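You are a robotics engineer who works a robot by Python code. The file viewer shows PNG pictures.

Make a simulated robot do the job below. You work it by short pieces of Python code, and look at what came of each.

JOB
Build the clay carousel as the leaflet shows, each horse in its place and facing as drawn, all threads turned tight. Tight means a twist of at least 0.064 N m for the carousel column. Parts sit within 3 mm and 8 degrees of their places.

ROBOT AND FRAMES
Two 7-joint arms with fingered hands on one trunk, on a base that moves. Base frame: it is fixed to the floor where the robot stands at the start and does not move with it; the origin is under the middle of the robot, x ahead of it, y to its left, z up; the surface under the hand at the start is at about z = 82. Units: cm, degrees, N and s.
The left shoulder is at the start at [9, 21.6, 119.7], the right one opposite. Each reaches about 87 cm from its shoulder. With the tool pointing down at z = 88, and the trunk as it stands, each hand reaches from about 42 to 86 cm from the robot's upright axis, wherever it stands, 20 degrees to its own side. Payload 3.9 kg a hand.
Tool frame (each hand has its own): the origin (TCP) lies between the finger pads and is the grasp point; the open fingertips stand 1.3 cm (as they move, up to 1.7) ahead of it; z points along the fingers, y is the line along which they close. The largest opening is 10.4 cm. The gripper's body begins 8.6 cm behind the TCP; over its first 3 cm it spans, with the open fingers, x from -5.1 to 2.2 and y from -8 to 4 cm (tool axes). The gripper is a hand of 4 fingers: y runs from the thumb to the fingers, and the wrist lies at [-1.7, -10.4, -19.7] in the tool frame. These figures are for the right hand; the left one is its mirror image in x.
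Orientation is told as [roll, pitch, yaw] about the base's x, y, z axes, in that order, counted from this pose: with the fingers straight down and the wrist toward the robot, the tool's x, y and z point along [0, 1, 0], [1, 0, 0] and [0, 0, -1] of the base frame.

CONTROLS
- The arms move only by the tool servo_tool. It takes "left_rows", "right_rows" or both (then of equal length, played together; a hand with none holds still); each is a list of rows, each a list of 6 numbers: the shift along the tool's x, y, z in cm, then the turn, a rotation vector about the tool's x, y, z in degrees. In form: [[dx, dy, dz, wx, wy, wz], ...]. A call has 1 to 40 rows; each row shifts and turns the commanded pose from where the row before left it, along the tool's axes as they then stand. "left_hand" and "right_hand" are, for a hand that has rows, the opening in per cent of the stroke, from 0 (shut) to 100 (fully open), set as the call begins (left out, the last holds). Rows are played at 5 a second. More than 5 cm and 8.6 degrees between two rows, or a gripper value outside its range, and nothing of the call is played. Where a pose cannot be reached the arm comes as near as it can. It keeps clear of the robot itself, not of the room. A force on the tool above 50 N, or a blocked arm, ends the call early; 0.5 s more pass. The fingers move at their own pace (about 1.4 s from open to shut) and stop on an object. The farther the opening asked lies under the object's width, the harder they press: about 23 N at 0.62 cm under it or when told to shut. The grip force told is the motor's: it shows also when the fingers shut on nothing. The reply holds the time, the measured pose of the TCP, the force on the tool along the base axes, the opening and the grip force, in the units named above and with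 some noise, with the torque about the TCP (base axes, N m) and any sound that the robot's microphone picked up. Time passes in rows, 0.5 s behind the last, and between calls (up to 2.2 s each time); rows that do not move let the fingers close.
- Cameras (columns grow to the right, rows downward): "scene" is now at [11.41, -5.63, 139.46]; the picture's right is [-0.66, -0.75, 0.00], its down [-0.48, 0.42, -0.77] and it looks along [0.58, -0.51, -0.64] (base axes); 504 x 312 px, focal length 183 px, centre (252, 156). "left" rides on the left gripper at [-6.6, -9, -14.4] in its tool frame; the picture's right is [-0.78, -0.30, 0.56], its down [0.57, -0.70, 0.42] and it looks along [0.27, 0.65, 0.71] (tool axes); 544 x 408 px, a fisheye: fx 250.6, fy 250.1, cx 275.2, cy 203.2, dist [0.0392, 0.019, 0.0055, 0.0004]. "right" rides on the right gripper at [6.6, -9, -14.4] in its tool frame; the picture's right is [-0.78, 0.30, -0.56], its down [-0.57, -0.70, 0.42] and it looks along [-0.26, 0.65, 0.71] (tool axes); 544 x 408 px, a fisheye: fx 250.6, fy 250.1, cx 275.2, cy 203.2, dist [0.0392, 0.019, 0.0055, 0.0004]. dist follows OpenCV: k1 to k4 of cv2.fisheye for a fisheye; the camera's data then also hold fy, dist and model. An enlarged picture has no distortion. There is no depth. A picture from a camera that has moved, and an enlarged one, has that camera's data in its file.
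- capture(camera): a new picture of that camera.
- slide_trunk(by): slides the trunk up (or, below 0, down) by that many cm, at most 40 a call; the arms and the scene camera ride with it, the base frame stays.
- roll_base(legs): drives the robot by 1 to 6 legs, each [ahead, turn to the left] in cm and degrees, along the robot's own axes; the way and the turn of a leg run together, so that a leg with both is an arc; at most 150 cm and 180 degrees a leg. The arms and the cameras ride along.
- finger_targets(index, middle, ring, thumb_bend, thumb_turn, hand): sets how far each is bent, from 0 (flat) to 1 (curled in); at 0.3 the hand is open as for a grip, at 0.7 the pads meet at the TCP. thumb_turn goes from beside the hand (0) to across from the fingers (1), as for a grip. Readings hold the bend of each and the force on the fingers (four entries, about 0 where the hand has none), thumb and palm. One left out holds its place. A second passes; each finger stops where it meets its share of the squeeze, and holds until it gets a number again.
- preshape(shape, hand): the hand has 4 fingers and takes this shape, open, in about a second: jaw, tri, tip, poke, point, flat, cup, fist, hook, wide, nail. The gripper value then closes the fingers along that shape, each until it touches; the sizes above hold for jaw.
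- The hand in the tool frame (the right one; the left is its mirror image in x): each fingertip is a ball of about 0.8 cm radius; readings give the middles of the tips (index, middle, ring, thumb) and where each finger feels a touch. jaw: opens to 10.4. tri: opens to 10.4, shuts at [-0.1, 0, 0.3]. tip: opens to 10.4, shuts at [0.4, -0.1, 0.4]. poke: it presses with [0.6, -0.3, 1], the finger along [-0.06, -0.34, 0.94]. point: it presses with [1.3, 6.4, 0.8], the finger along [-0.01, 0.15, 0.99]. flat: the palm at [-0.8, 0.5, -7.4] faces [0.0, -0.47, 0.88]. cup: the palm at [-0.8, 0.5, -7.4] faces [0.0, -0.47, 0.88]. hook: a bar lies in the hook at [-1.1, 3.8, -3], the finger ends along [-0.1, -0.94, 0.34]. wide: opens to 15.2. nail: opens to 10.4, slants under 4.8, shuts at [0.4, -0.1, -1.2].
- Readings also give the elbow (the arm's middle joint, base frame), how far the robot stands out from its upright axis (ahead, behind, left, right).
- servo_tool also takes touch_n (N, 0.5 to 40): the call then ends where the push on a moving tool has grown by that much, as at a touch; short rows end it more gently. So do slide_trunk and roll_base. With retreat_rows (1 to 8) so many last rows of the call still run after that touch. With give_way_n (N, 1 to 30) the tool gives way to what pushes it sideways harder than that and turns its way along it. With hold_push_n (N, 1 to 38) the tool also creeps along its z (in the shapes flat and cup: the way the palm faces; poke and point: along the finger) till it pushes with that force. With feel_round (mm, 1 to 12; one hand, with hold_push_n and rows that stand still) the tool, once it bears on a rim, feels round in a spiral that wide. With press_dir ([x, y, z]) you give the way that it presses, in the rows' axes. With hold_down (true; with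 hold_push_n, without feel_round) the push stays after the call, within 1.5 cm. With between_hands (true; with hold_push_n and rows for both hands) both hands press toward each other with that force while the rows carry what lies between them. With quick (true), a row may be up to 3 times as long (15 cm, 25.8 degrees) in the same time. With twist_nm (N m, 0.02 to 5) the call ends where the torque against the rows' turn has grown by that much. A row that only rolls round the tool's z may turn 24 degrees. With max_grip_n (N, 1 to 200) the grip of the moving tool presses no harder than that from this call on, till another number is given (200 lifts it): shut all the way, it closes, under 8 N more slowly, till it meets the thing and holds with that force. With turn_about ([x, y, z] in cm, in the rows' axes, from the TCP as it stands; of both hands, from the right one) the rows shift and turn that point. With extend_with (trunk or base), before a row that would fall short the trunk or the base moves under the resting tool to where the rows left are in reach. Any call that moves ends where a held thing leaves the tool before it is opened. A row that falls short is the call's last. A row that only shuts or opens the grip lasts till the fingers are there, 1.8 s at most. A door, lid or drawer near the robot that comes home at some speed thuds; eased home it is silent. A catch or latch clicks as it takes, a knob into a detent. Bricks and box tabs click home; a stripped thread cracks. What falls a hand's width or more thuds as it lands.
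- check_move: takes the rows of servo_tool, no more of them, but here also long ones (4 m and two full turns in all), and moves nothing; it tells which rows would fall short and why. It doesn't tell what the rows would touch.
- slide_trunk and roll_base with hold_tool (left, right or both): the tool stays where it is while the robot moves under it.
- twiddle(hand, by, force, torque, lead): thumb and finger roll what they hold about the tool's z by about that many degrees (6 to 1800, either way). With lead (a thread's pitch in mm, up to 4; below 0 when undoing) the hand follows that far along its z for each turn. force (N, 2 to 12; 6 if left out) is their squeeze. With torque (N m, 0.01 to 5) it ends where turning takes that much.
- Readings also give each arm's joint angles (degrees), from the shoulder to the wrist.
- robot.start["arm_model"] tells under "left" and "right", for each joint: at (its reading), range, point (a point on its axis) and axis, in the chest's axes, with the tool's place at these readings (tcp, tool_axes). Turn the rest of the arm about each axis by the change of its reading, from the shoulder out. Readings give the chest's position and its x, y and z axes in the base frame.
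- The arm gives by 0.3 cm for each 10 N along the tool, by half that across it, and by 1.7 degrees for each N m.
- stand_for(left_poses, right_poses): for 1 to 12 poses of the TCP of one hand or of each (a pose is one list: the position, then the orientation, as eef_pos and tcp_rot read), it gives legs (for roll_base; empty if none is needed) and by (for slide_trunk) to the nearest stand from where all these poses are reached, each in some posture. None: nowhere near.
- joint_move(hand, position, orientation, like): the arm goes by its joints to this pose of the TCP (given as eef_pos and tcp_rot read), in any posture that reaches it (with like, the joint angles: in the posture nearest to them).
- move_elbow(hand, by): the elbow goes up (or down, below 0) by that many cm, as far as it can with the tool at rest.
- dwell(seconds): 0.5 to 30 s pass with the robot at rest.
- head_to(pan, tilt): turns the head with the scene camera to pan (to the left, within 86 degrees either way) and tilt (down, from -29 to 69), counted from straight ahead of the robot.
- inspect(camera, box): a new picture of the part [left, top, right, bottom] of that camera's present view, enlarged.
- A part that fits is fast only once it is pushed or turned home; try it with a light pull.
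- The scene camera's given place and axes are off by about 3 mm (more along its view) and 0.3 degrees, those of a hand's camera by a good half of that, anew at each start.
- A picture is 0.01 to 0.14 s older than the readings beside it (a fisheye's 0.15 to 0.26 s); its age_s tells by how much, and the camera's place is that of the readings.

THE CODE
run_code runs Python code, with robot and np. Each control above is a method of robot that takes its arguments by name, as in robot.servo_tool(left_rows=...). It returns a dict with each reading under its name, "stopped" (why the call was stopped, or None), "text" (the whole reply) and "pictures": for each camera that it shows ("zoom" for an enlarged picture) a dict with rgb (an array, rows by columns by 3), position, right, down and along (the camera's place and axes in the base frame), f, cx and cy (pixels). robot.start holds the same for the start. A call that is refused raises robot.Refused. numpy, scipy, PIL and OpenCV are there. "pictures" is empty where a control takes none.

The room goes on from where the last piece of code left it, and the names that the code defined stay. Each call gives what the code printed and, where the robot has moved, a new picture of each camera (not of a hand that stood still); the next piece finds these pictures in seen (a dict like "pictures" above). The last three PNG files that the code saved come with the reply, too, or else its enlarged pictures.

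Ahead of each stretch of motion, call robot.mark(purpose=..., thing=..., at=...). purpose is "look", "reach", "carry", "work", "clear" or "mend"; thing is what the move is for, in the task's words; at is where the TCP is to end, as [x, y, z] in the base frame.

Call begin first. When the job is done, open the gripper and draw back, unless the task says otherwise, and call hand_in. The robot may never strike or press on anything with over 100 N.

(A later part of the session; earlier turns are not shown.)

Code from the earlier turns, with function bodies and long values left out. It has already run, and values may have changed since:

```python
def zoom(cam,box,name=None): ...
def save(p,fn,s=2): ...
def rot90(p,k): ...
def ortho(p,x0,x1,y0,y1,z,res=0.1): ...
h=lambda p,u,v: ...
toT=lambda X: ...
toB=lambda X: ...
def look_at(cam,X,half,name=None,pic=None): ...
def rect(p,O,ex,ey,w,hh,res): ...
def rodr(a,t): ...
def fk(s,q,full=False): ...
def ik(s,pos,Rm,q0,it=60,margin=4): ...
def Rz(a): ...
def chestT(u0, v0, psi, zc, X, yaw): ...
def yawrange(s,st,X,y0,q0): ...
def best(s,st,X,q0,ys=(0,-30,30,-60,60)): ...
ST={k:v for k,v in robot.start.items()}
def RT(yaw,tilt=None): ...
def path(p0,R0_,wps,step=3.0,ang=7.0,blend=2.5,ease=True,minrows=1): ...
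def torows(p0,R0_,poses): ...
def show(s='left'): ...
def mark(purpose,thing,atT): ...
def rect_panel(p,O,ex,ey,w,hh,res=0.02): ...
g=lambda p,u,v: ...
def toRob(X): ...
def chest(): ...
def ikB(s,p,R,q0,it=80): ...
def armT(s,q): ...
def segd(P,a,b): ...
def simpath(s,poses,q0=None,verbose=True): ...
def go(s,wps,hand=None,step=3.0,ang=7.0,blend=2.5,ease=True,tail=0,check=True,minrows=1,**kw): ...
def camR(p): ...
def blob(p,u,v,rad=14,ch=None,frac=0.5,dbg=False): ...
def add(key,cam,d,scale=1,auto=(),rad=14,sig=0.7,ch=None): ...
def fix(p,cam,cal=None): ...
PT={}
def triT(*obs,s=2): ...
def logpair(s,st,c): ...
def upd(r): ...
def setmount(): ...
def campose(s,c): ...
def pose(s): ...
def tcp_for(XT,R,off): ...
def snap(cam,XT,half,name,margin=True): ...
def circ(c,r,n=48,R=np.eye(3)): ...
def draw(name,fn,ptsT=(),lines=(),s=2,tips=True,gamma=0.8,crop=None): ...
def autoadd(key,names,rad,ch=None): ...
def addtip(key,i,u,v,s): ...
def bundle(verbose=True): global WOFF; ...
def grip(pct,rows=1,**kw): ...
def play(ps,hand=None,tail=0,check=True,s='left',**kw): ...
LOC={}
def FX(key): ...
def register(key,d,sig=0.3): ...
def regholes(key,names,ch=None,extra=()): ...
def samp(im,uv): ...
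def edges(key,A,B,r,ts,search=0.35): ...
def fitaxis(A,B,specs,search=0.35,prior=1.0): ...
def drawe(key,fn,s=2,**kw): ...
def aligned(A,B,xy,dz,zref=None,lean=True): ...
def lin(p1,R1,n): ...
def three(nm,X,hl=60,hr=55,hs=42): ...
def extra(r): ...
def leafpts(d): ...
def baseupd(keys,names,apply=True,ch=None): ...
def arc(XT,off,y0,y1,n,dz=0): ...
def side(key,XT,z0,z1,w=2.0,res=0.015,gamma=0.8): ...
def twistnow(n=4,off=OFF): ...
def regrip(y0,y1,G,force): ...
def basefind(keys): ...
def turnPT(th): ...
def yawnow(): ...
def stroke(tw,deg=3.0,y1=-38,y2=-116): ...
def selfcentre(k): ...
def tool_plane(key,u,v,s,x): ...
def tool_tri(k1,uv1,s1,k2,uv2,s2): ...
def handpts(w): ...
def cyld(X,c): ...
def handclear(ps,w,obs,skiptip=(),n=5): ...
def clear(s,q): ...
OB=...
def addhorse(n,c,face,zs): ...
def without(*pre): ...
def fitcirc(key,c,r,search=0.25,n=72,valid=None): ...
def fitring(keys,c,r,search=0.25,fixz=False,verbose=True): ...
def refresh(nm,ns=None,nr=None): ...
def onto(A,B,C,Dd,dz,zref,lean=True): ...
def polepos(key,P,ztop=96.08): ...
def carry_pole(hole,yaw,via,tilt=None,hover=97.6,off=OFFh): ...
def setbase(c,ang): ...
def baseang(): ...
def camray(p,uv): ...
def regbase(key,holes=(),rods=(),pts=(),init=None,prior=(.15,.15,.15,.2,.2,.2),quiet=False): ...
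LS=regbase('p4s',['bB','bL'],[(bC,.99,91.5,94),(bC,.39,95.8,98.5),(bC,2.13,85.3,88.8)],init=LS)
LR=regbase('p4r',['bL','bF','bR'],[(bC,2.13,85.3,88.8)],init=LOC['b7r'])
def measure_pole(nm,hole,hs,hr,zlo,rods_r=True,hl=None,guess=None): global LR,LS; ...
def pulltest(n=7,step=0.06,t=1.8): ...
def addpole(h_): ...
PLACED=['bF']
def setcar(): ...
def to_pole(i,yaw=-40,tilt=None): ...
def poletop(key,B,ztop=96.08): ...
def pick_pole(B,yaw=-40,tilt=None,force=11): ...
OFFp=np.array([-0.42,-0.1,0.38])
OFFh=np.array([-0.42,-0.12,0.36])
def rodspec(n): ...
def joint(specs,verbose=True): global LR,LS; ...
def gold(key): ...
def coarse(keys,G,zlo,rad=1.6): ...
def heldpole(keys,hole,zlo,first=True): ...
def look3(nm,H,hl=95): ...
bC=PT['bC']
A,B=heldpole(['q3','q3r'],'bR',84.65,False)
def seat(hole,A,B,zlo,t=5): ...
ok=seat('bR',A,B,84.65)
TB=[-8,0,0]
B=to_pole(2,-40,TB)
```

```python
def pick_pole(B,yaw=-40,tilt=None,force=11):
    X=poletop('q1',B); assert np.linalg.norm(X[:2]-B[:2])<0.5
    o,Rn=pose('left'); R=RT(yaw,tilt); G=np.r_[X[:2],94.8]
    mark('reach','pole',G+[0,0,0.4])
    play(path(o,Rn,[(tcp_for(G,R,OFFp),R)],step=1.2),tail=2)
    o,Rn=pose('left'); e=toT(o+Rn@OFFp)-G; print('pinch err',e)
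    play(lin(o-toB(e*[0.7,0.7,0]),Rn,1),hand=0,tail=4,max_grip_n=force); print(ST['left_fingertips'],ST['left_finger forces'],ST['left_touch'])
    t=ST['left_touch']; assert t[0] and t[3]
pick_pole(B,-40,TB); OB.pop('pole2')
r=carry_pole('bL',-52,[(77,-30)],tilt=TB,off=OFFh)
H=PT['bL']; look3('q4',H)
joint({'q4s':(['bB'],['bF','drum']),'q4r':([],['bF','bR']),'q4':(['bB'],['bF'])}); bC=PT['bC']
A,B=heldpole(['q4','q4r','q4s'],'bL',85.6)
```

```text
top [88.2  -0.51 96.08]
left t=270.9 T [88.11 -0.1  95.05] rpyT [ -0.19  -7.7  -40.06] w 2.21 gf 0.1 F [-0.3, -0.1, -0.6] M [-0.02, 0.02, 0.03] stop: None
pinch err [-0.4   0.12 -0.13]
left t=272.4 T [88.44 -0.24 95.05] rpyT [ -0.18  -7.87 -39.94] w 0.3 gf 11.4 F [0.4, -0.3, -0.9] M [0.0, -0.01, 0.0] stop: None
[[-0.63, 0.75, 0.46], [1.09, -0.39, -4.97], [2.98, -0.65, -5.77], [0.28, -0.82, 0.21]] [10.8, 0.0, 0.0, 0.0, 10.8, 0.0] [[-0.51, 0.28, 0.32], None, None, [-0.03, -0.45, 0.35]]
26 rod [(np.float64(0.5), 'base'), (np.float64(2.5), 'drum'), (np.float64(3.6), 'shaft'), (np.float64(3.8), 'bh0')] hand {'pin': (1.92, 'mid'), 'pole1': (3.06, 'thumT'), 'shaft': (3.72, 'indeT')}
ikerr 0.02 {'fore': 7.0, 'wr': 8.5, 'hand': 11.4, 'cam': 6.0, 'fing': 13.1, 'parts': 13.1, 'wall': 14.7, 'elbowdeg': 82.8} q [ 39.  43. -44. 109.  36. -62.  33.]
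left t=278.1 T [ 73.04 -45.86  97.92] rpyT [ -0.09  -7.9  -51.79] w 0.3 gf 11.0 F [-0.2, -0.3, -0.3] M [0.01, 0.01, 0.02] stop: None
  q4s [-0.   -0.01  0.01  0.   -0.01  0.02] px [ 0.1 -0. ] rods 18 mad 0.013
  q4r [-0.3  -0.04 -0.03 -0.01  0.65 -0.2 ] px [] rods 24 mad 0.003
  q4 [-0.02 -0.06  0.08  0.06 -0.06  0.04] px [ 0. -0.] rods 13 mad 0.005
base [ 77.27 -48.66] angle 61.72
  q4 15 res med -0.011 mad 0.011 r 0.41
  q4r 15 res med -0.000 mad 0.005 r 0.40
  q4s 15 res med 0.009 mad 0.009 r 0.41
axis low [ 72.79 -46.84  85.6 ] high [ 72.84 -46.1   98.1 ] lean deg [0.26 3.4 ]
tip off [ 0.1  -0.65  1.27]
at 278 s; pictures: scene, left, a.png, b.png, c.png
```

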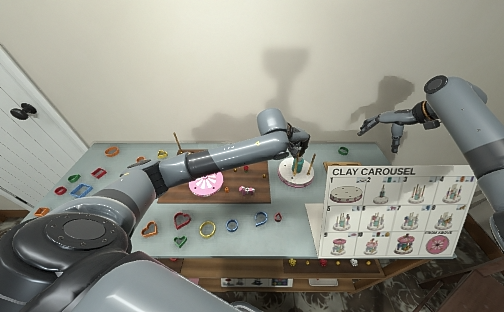

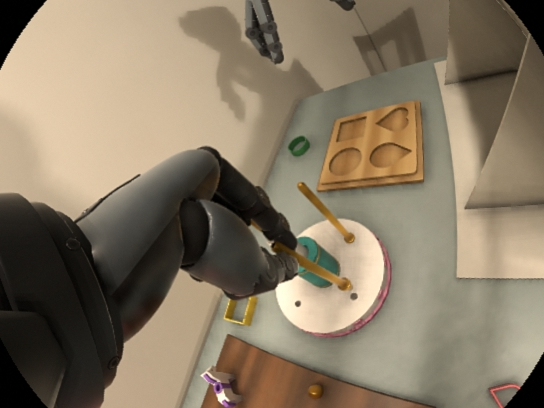

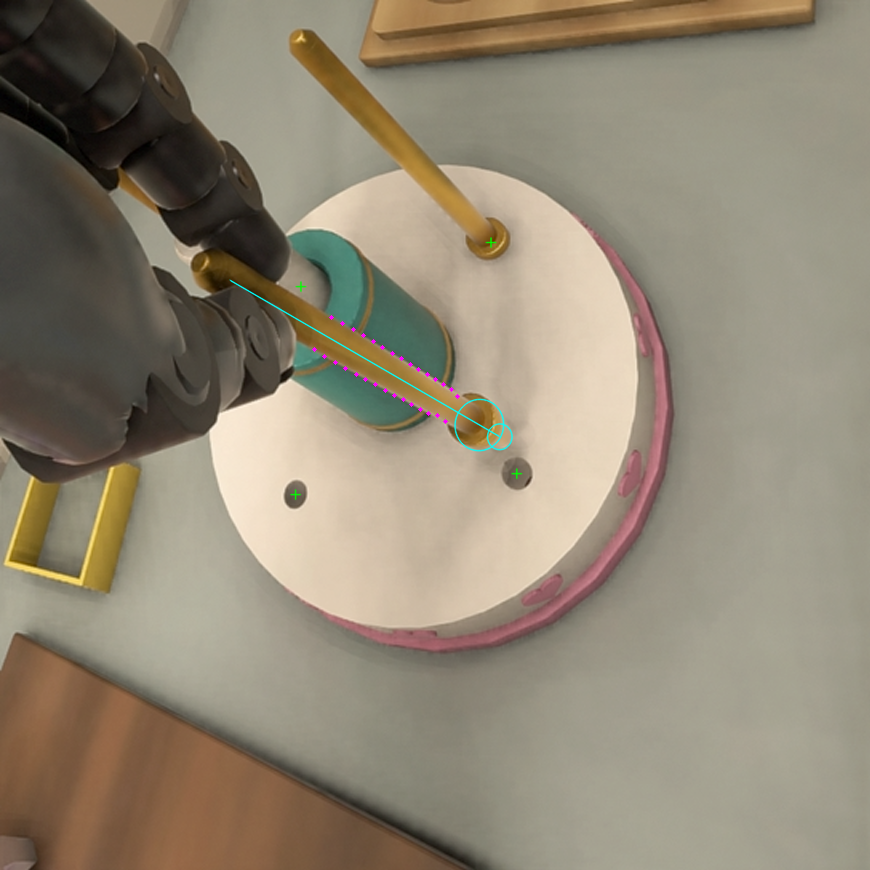

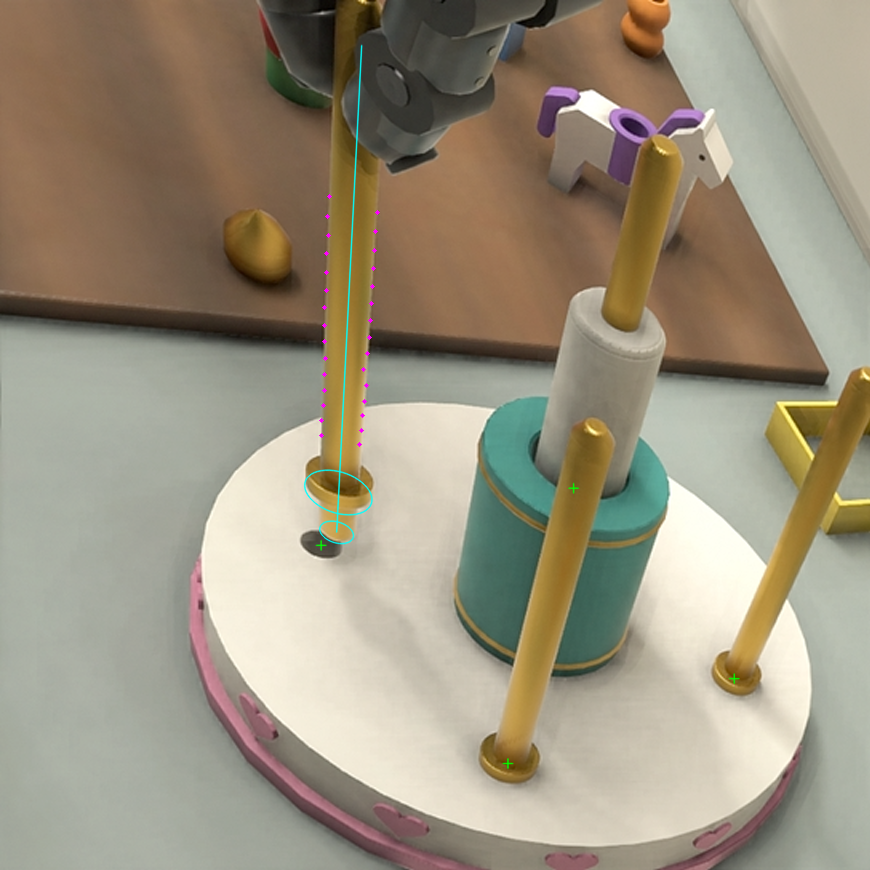

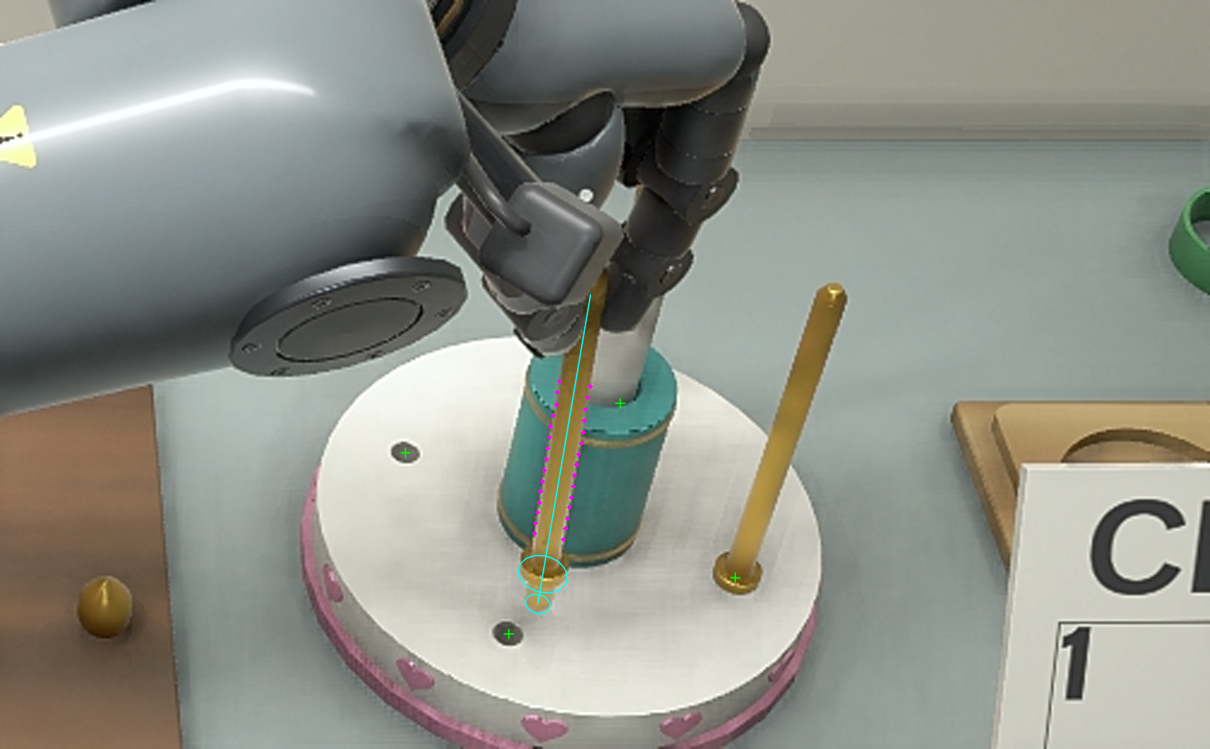

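```python
H=PT['bL']; p1,R1=aligned(A,B,H,-0.95,85.6)
print(handclear([(p1-[0,0,z],R1) for z in (0,1,1.9)],0.8,OB,n=2),handclear([(p1-[0,0,1.9],R1)],2.0,OB,n=2))
r=play(lin(p1,R1,3),tail=2)
look3('q5',H)
joint({'q5s':([],['bF']),'q5r':([],['bF','bR','pin']),'q5':(['bB'],['bF'])}); bC=PT['bC']
A,B=heldpole(['q5','q5r'],'bL',84.65,False)
if np.linalg.norm((A-PT['bL'])[:2])<0.25: print(seat('bL',A,B,84.65))
```

```text
{'pin': (0.98, 'mid'), 'shaft': (2.23, 'inde')} {'pin': (0.98, 'mid'), 'shaft': (1.9, 'inde')}
left t=279.2 T [ 72.87 -46.1   97.05] rpyT [  2.34  -5.35 -52.52] w 0.3 gf 11.0 F [-0.3, -0.5, -0.4] M [0.02, 0.02, -0.01] stop: None
  q5s [ 0.   -0.01  0.02 -0.   -0.01  0.01] px [] rods 13 mad 0.015
  q5r [-0.32 -0.08 -0.02  0.02  0.65 -0.2 ] px [] rods 27 mad 0.004
  q5 [ 0.   -0.    0.04  0.01  0.   -0.01] px [ 0. -0.] rods 13 mad 0.004
base [ 77.23 -48.66] angle 61.85
  q5 15 res med 0.001 mad 0.007 r 0.41
  q5r 15 res med 0.001 mad 0.003 r 0.40
axis low [ 72.6  -46.27  84.65] high [ 72.58 -46.27  97.15] lean deg [-0.12 -0.03]
tip off [-0.04 -0.06  0.32]
left t=282.5 T [ 72.94 -46.17  95.26] rpyT [  2.4   -5.63 -52.42] w 0.3 gf 10.8 F [0.5, 1.6, 3.3] M [0.0, 0.05, -0.01] stop: None
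['heard: snap']
sank 1.79
left t=284.1 T [ 72.97 -46.25  95.28] rpyT [  2.4   -5.36 -52.47] w 0.31 gf 11.2 F [0.7, 1.5, 0.8] M [0.03, 0.01, -0.01] stop: stopped in row 6 (left hand): the force on the tool changed by as much as was asked; the commanded pose now lies on the row's line, as far along as the tool got
["stopped in row 6 (left hand): the force on the tool changed by as much as was asked; the commanded pose now lies on the row's line, as far along as the tool got"]
rose 0.02 held
True
at 284 s; pictures: scene, left, a.png, b.png, c.png
```

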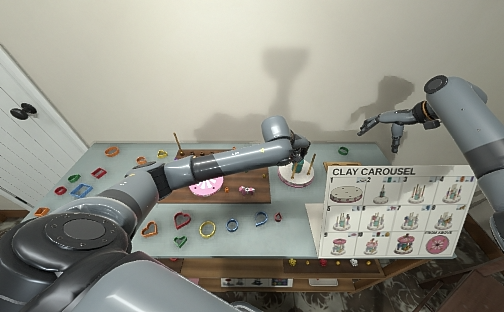

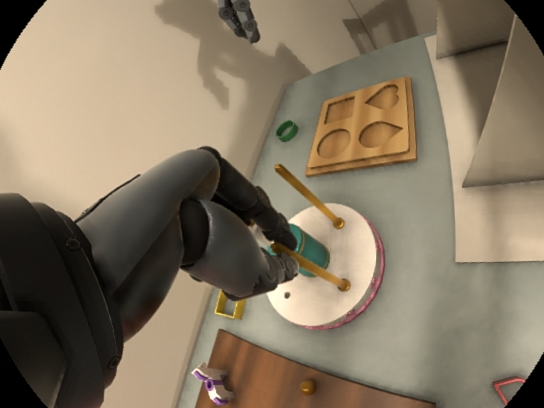

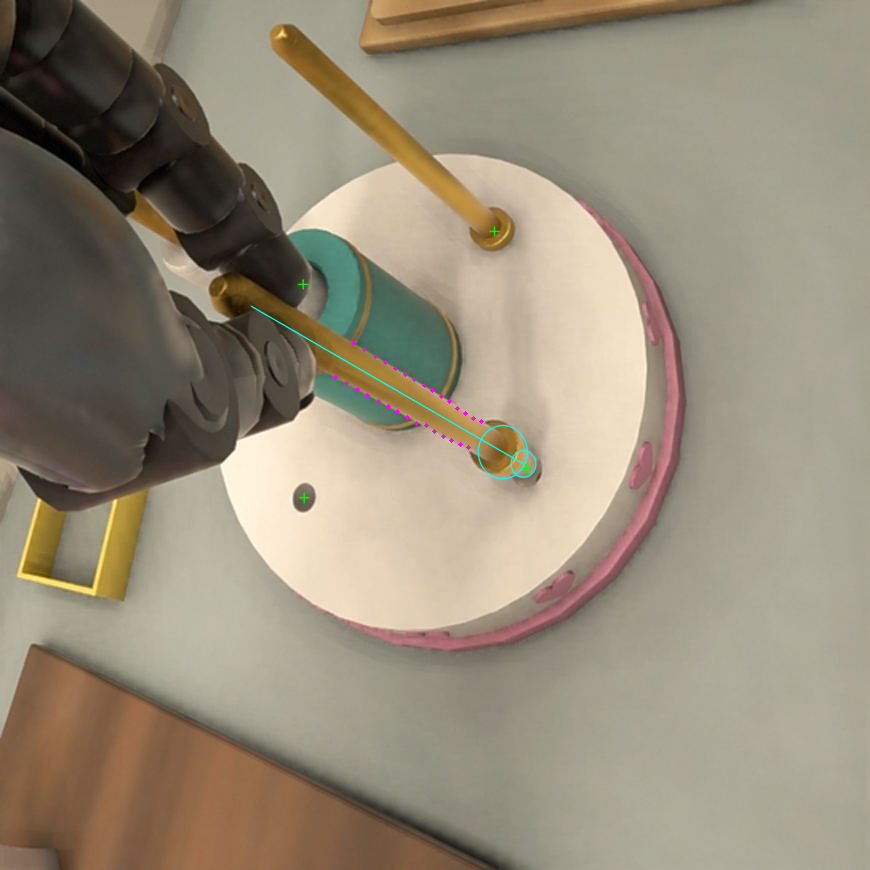

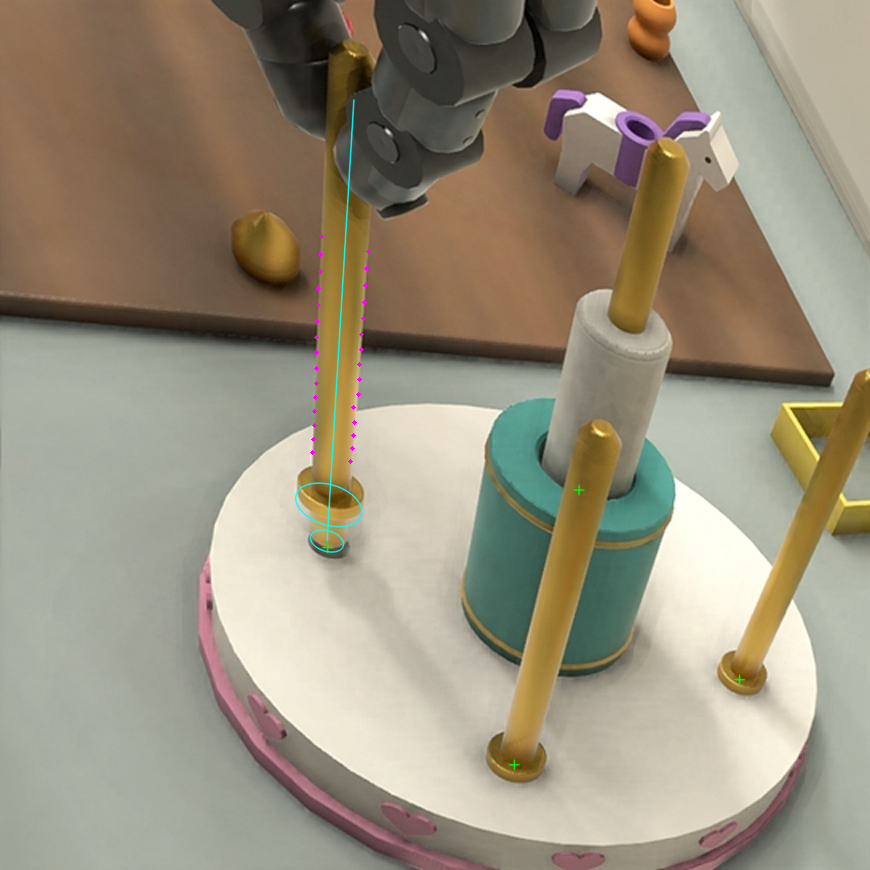

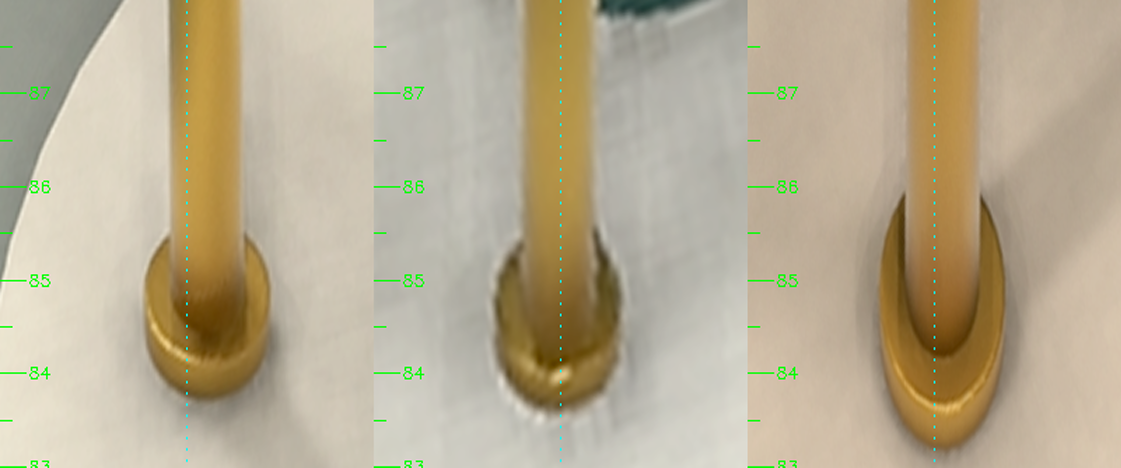

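```python
def pulltest(n=9,step=0.07,t=1.5):
    o,Rn=pose('left'); F0=max(0,ST['left_contact_force'][2])
    r=play([(o+[0,0,step*(i+1)],Rn) for i in range(n)],touch_n=t+F0,check=False); print('rose %.2f'%(pose('left')[0][2]-o[2]),'held' if r['stopped'] else 'NO STOP'); return r
r=pulltest(); assert r['stopped']
PLACED.append('bL'); setcar()
B=to_pole(1,-35,[-4,0,0])
```

```text
left t=285.6 T [ 72.99 -46.3   95.31] rpyT [  2.39  -5.36 -52.48] w 0.31 gf 11.8 F [-0.8, 2.1, 0.2] M [0.01, 0.0, 0.02] stop: stopped in row 5 (left hand): the force on the tool changed by as much as was asked; the commanded pose now lies on the row's line, as far along as the tool got
["stopped in row 5 (left hand): the force on the tool changed by as much as was asked; the commanded pose now lies on the row's line, as far along as the tool got"]
rose 0.03 held
24 {'PbL': (0.46, 'thumT'), 'pin': (0.89, 'mid'), 'pole1': (1.54, 'thumT')}
ikerr 0.01 {'fore': 5.4, 'wr': 6.9, 'hand': 10.7, 'cam': 5.0, 'fing': 12.8, 'parts': 14.4, 'wall': 14.8, 'elbowdeg': 80.5} q [  7.  76.   1.  81.  90. -56. -23.]
left t=291.8 T [88.14  5.15 98.27] rpyT [ -0.32  -4.19 -35.09] w 2.35 gf 0.0 F [0.7, -0.1, -0.4] M [-0.02, -0.02, -0.02] stop: None
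  q1 22 res med -0.001 mad 0.005 r 0.40
  q1s 22 res med 0.000 mad 0.003 r 0.39
axis low [88.16  4.45 85.23] high [88.19  4.5  96.23] lean deg [0.19 0.23]
at 292 s; pictures: scene, left, a.png, b.png
```

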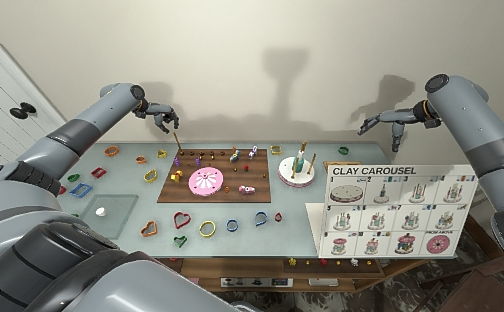

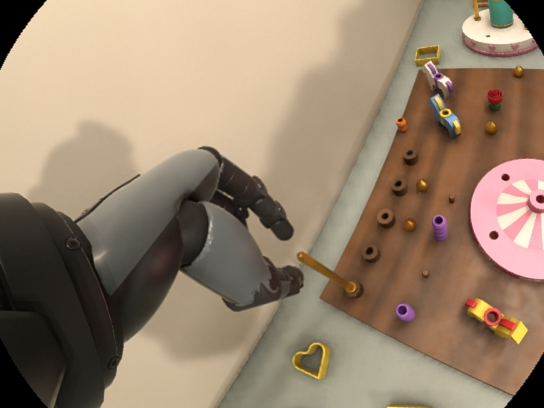

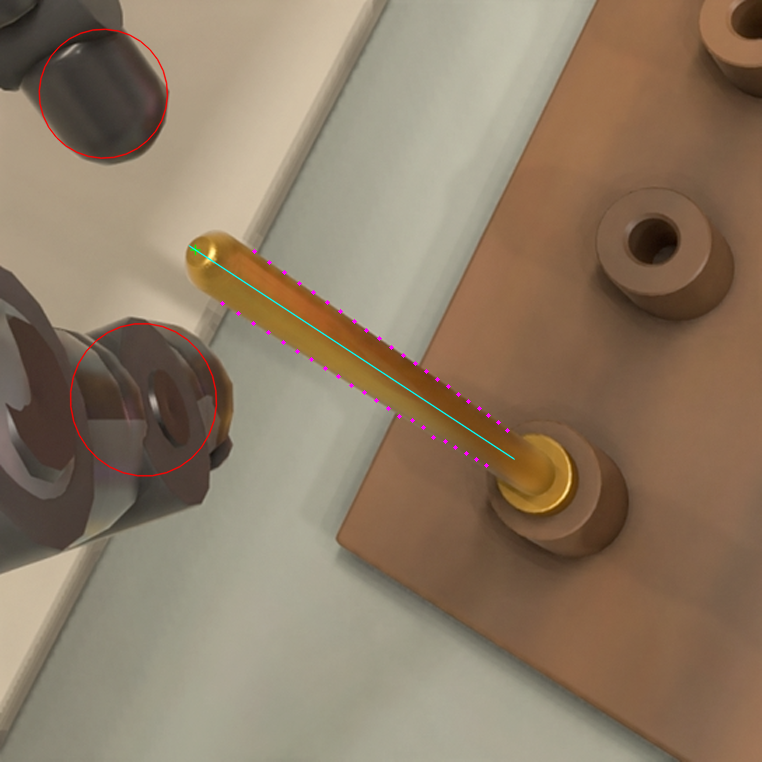

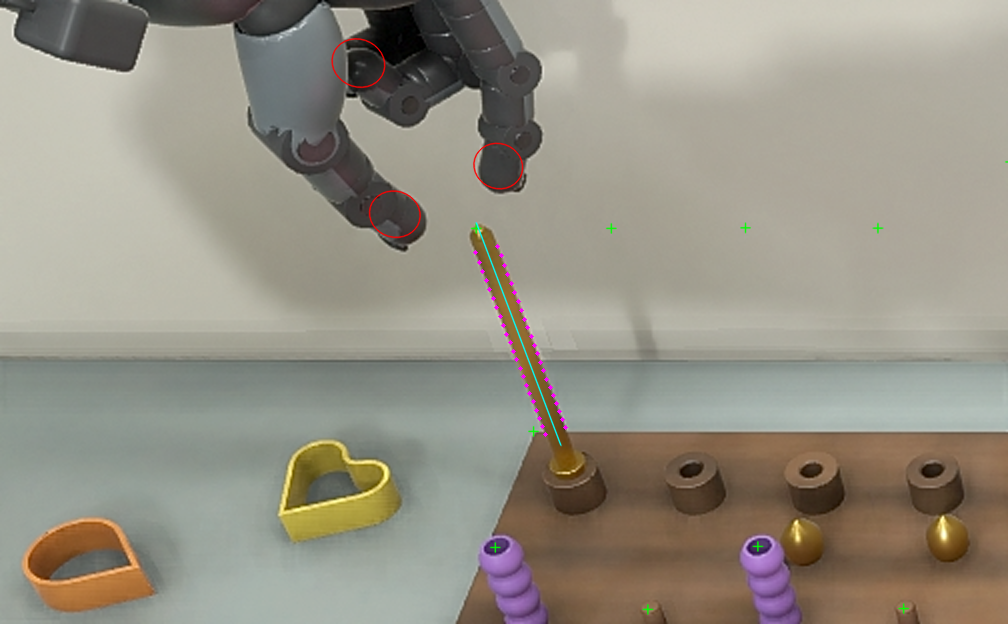

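```python
snap('left',PT['yh'],50,'yh_l'); snap('left',(PT['pu1']+PT['pu2'])/2,65,'pu_l')
pick_pole(B,-35,[-4,0,0]); OB.pop('pole1')
r=carry_pole('bB',-54,[(83,-30)],tilt=[-4,0,0],off=OFFh)
H=PT['bB']; look3('q6',H)
joint({'q6s':([],['bF','bL']),'q6r':([],['bF','bR','bL','pin']),'q6':([],['bF','bL'])}); bC=PT['bC']
A,B=heldpole(['q6','q6r','q6s'],'bB',85.6)
```

```text
top [88.12  4.5  96.08]
left t=293.3 T [88.36  4.65 95.11] rpyT [ -0.    -3.9  -34.69] w 2.35 gf 0.1 F [-0.5, -0.3, 0.0] M [0.02, 0.01, 0.01] stop: None
pinch err [-0.07 -0.16 -0.07]
left t=294.8 T [88.42  4.73 95.26] rpyT [  0.01  -3.86 -34.79] w 0.58 gf 9.1 F [0.3, -0.2, 0.7] M [0.01, 0.0, 0.0] stop: None
[[-0.66, 0.51, 0.28], [1.07, -0.26, -4.91], [2.98, -0.69, -5.68], [0.01, -0.58, 0.06]] [0.1, 0.0, 0.0, 0.0, 0.1, 0.0] [[-0.62, 0.22, 0.3], None, None, [-0.19, -0.55, 0.3]]
27 rod [(np.float64(0.5), 'base'), (np.float64(2.0), 'bh4'), (np.float64(2.2), 'bh3'), (np.float64(2.5), 'drum')] hand {'pin': (2.84, 'inde'), 'shaft': (3.64, 'indeT'), 'PbR': (4.68, 'inde')}
ikerr 0.01 {'fore': 11.9, 'wr': 13.4, 'hand': 18.8, 'cam': 12.7, 'fing': 20.4, 'parts': 15.5, 'wall': 14.6, 'elbowdeg': 78.8} q [ 46.  43. -42.  95.  50. -61.  19.]
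left t=295.5 T [88.43  4.72 95.25] rpyT [  0.02  -3.87 -34.79] w 0.0 gf 10.5 F [0.1, -0.4, 0.5] M [0.03, 0.02, 0.01] stop: stopped in row 1 (left hand): the held thing left the tool; the commanded pose is now the measured one
['stopped in row 1 (left hand): the held thing left the tool; the commanded pose is now the measured one']
  q6s [-0.   -0.02  0.03  0.01 -0.02  0.01] px [] rods 26 mad 0.009
  q6r [-0.3   0.   -0.06 -0.17  0.69  0.01] px [] rods 42 mad 0.005
  q6 [ 0.05  0.06 -0.09  0.1  -0.41  0.04] px [] rods 15 mad 0.012
base [ 77.24 -48.69] angle 61.94
axis low [87.91  5.92 85.6 ] high [88.18  3.91 98.1 ] lean deg [ 1.23 -9.26]
tip off [ 8.22 50.03  1.27]
at 296 s; pictures: scene, left, a.png, b.png, c.png
```

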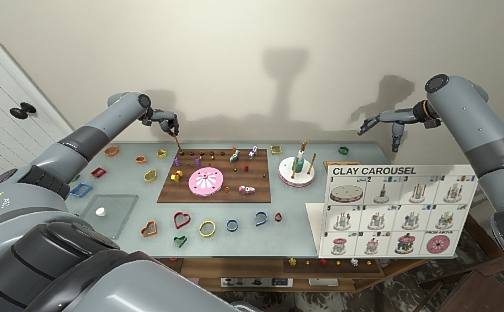

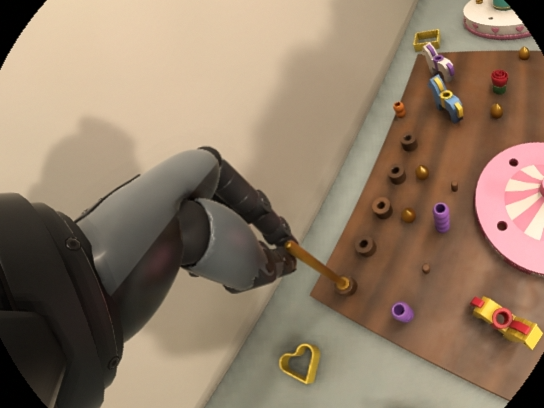

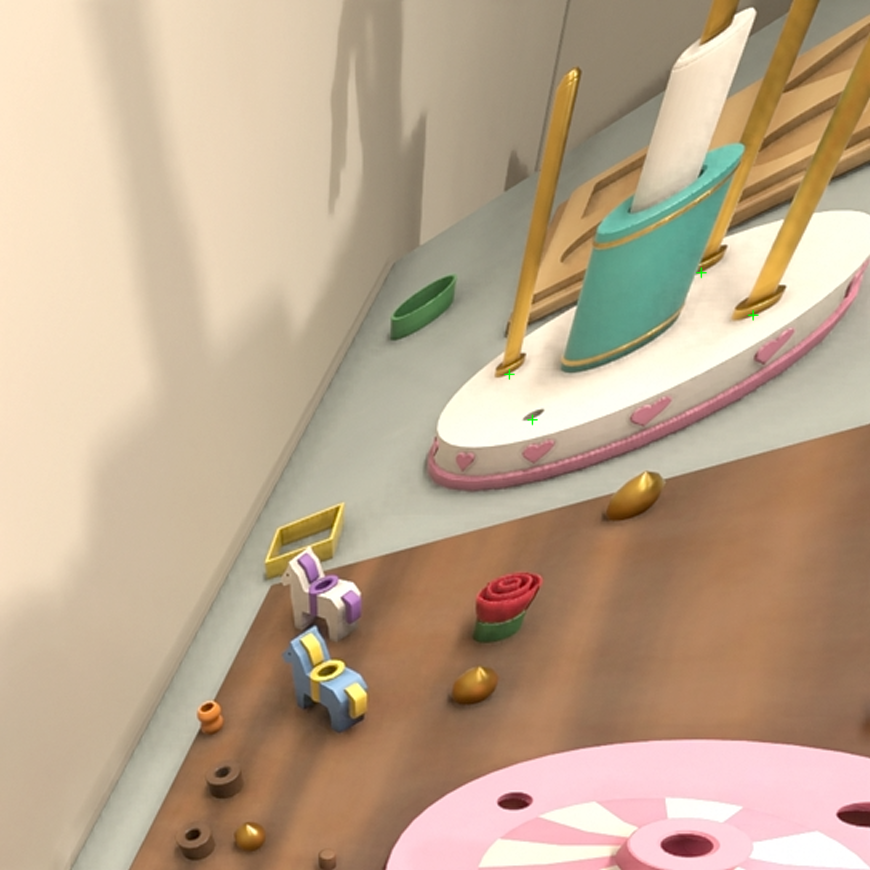

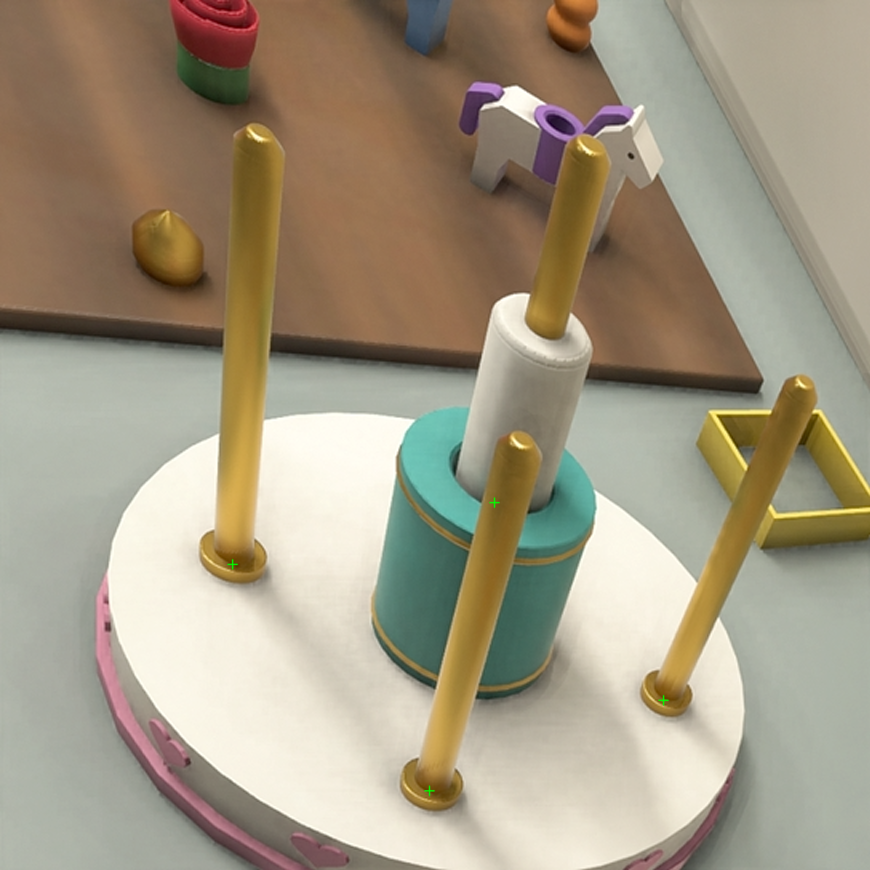

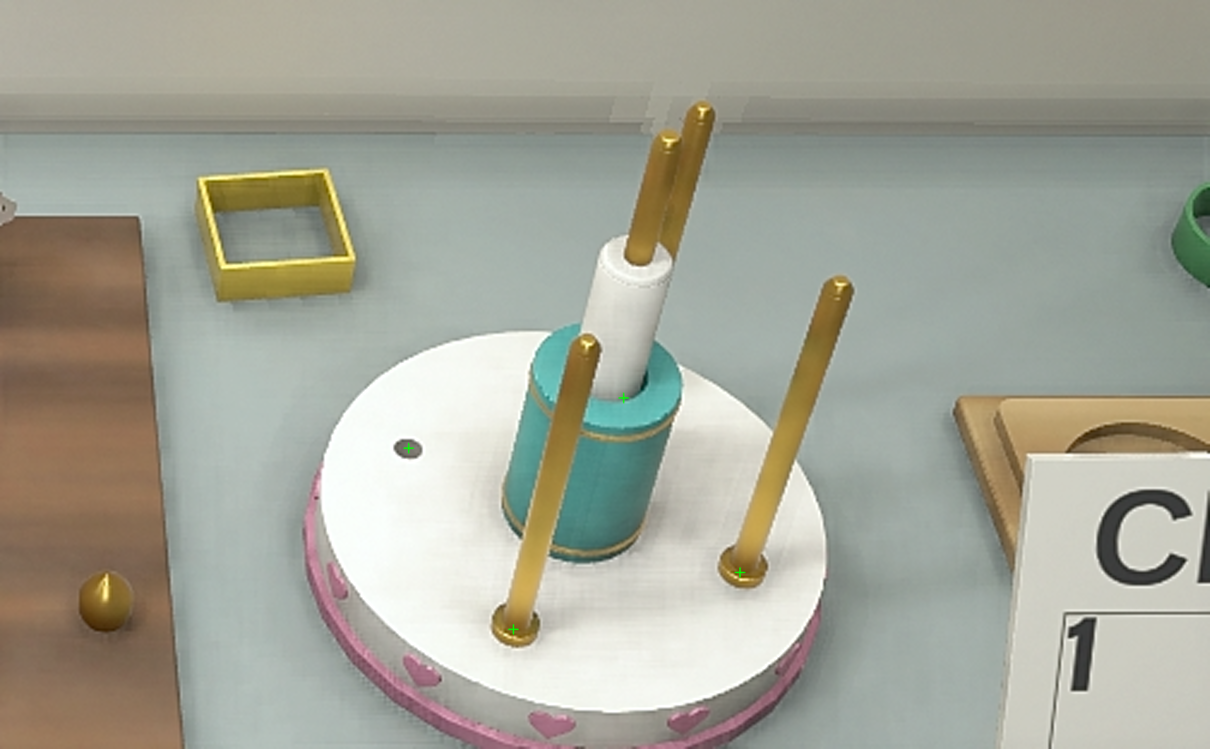

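```python
P=PT['p1top']; snap('left',P+[0,0,-4],50,'q1'); snap('scene',P+[0,0,-4],42,'q1s')
o,Rn=pose('left'); print(ST['left_fingertips'],ST['left_touch'],ST['left_finger forces'])
a=P-[0,0,11]; A,B=fitaxis(a,P+[-0.3,-0.3,0],[('q1',0.39,86,92),('q1s',0.39,86,93.5)],prior=0.4,search=0.5)
print('in tool',Rn.T@(toB(A+(B-A)*(94.8-A[2])/11)-o))
drawe('q1','a.png',ptsT=[[88.12,4.5,96.08]],lines=[[A,B]],s=1.8);drawe('q1s','b.png',ptsT=list(PT.values()),lines=[[A,B]],s=2.5);
```

```text
[[-0.62, 0.34, 0.41], [1.07, -0.29, -4.78], [3.0, -0.66, -5.47], [0.15, -0.47, 0.26]] [[-0.62, 0.22, 0.3], None, None, [-0.19, -0.55, 0.3]] [0.0, 0.1, 0.1, 0.0, 0.1, 0.0]
  q1 15 res med 0.003 mad 0.007 r 0.38
  q1s 18 res med 0.001 mad 0.003 r 0.39
axis low [87.77  4.27 85.23] high [86.78  4.05 96.23] lean deg [-5.15 -1.19]
in tool [-1.39 -0.91  0.39]
at 296 s; pictures: a.png, b.png
```

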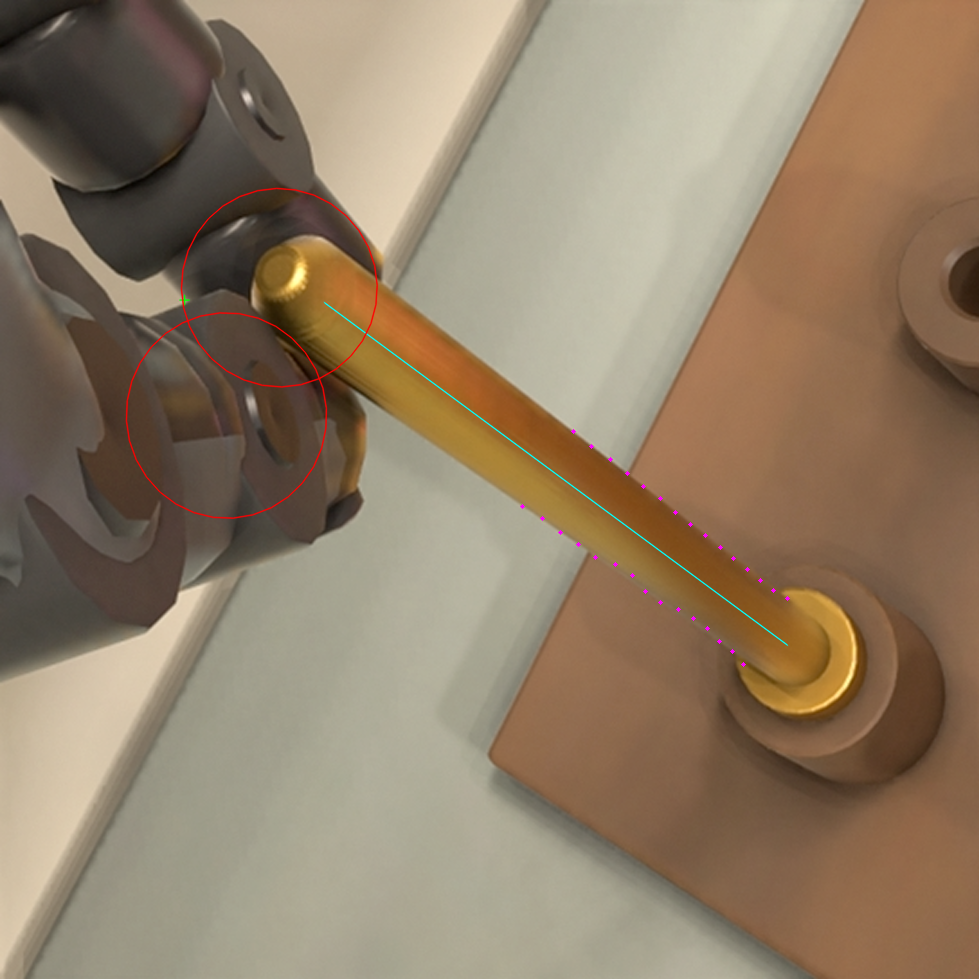

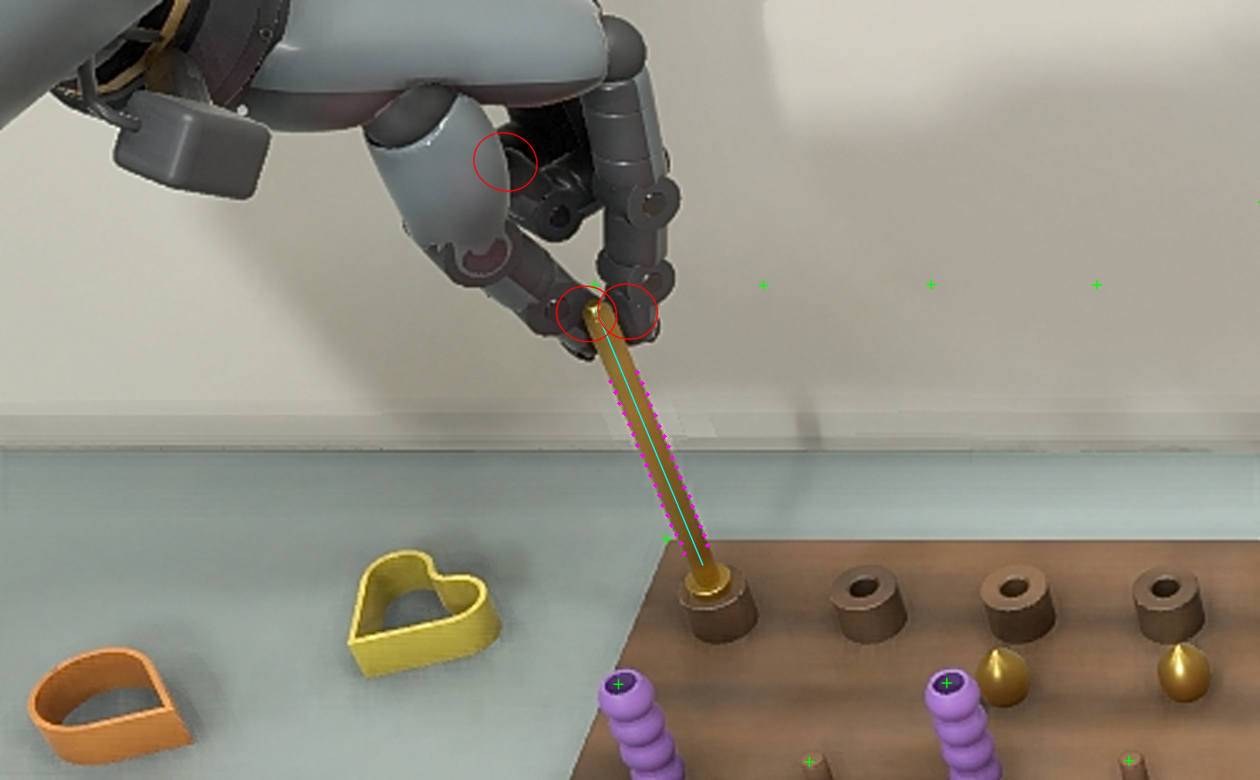

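```python
mark('mend','pole',toT(o))
r=grip(23,rows=3)
snap('left',P+[0,0,-4],50,'q1'); snap('scene',P+[0,0,-4],42,'q1s')
A,B=fitaxis(P-[0,0,11],P+[-0.3,-0.1,0],[('q1',0.39,86,92),('q1s',0.39,86,93.5)],prior=0.4,search=0.5)
drawe('q1','a.png',ptsT=[[88.12,4.5,96.08]],lines=[[A,B]],s=1.8);drawe('q1s','b.png',ptsT=list(PT.values()),lines=[[A,B]],s=2.5);
```

```text
left t=297.0 T [88.43  4.71 95.25] rpyT [  0.02  -3.87 -34.79] w 2.22 gf 0.1 F [0.0, -0.2, -0.6] M [-0.02, -0.01, 0.0] stop: None
[[-0.81, 1.9, 0.45], [1.05, -0.42, -4.6], [3.05, -0.66, -5.34], [-0.12, -2.1, 0.3]] [0.1, 0.1, 0.0, 0.1, 0.0, 0.0]
  q1 15 res med 0.001 mad 0.010 r 0.39
  q1s 18 res med 0.000 mad 0.005 r 0.38
axis low [87.84  4.29 85.23] high [87.8   4.37 96.23] lean deg [-0.21  0.45]
at 297 s; pictures: scene, left, a.png, b.png
```

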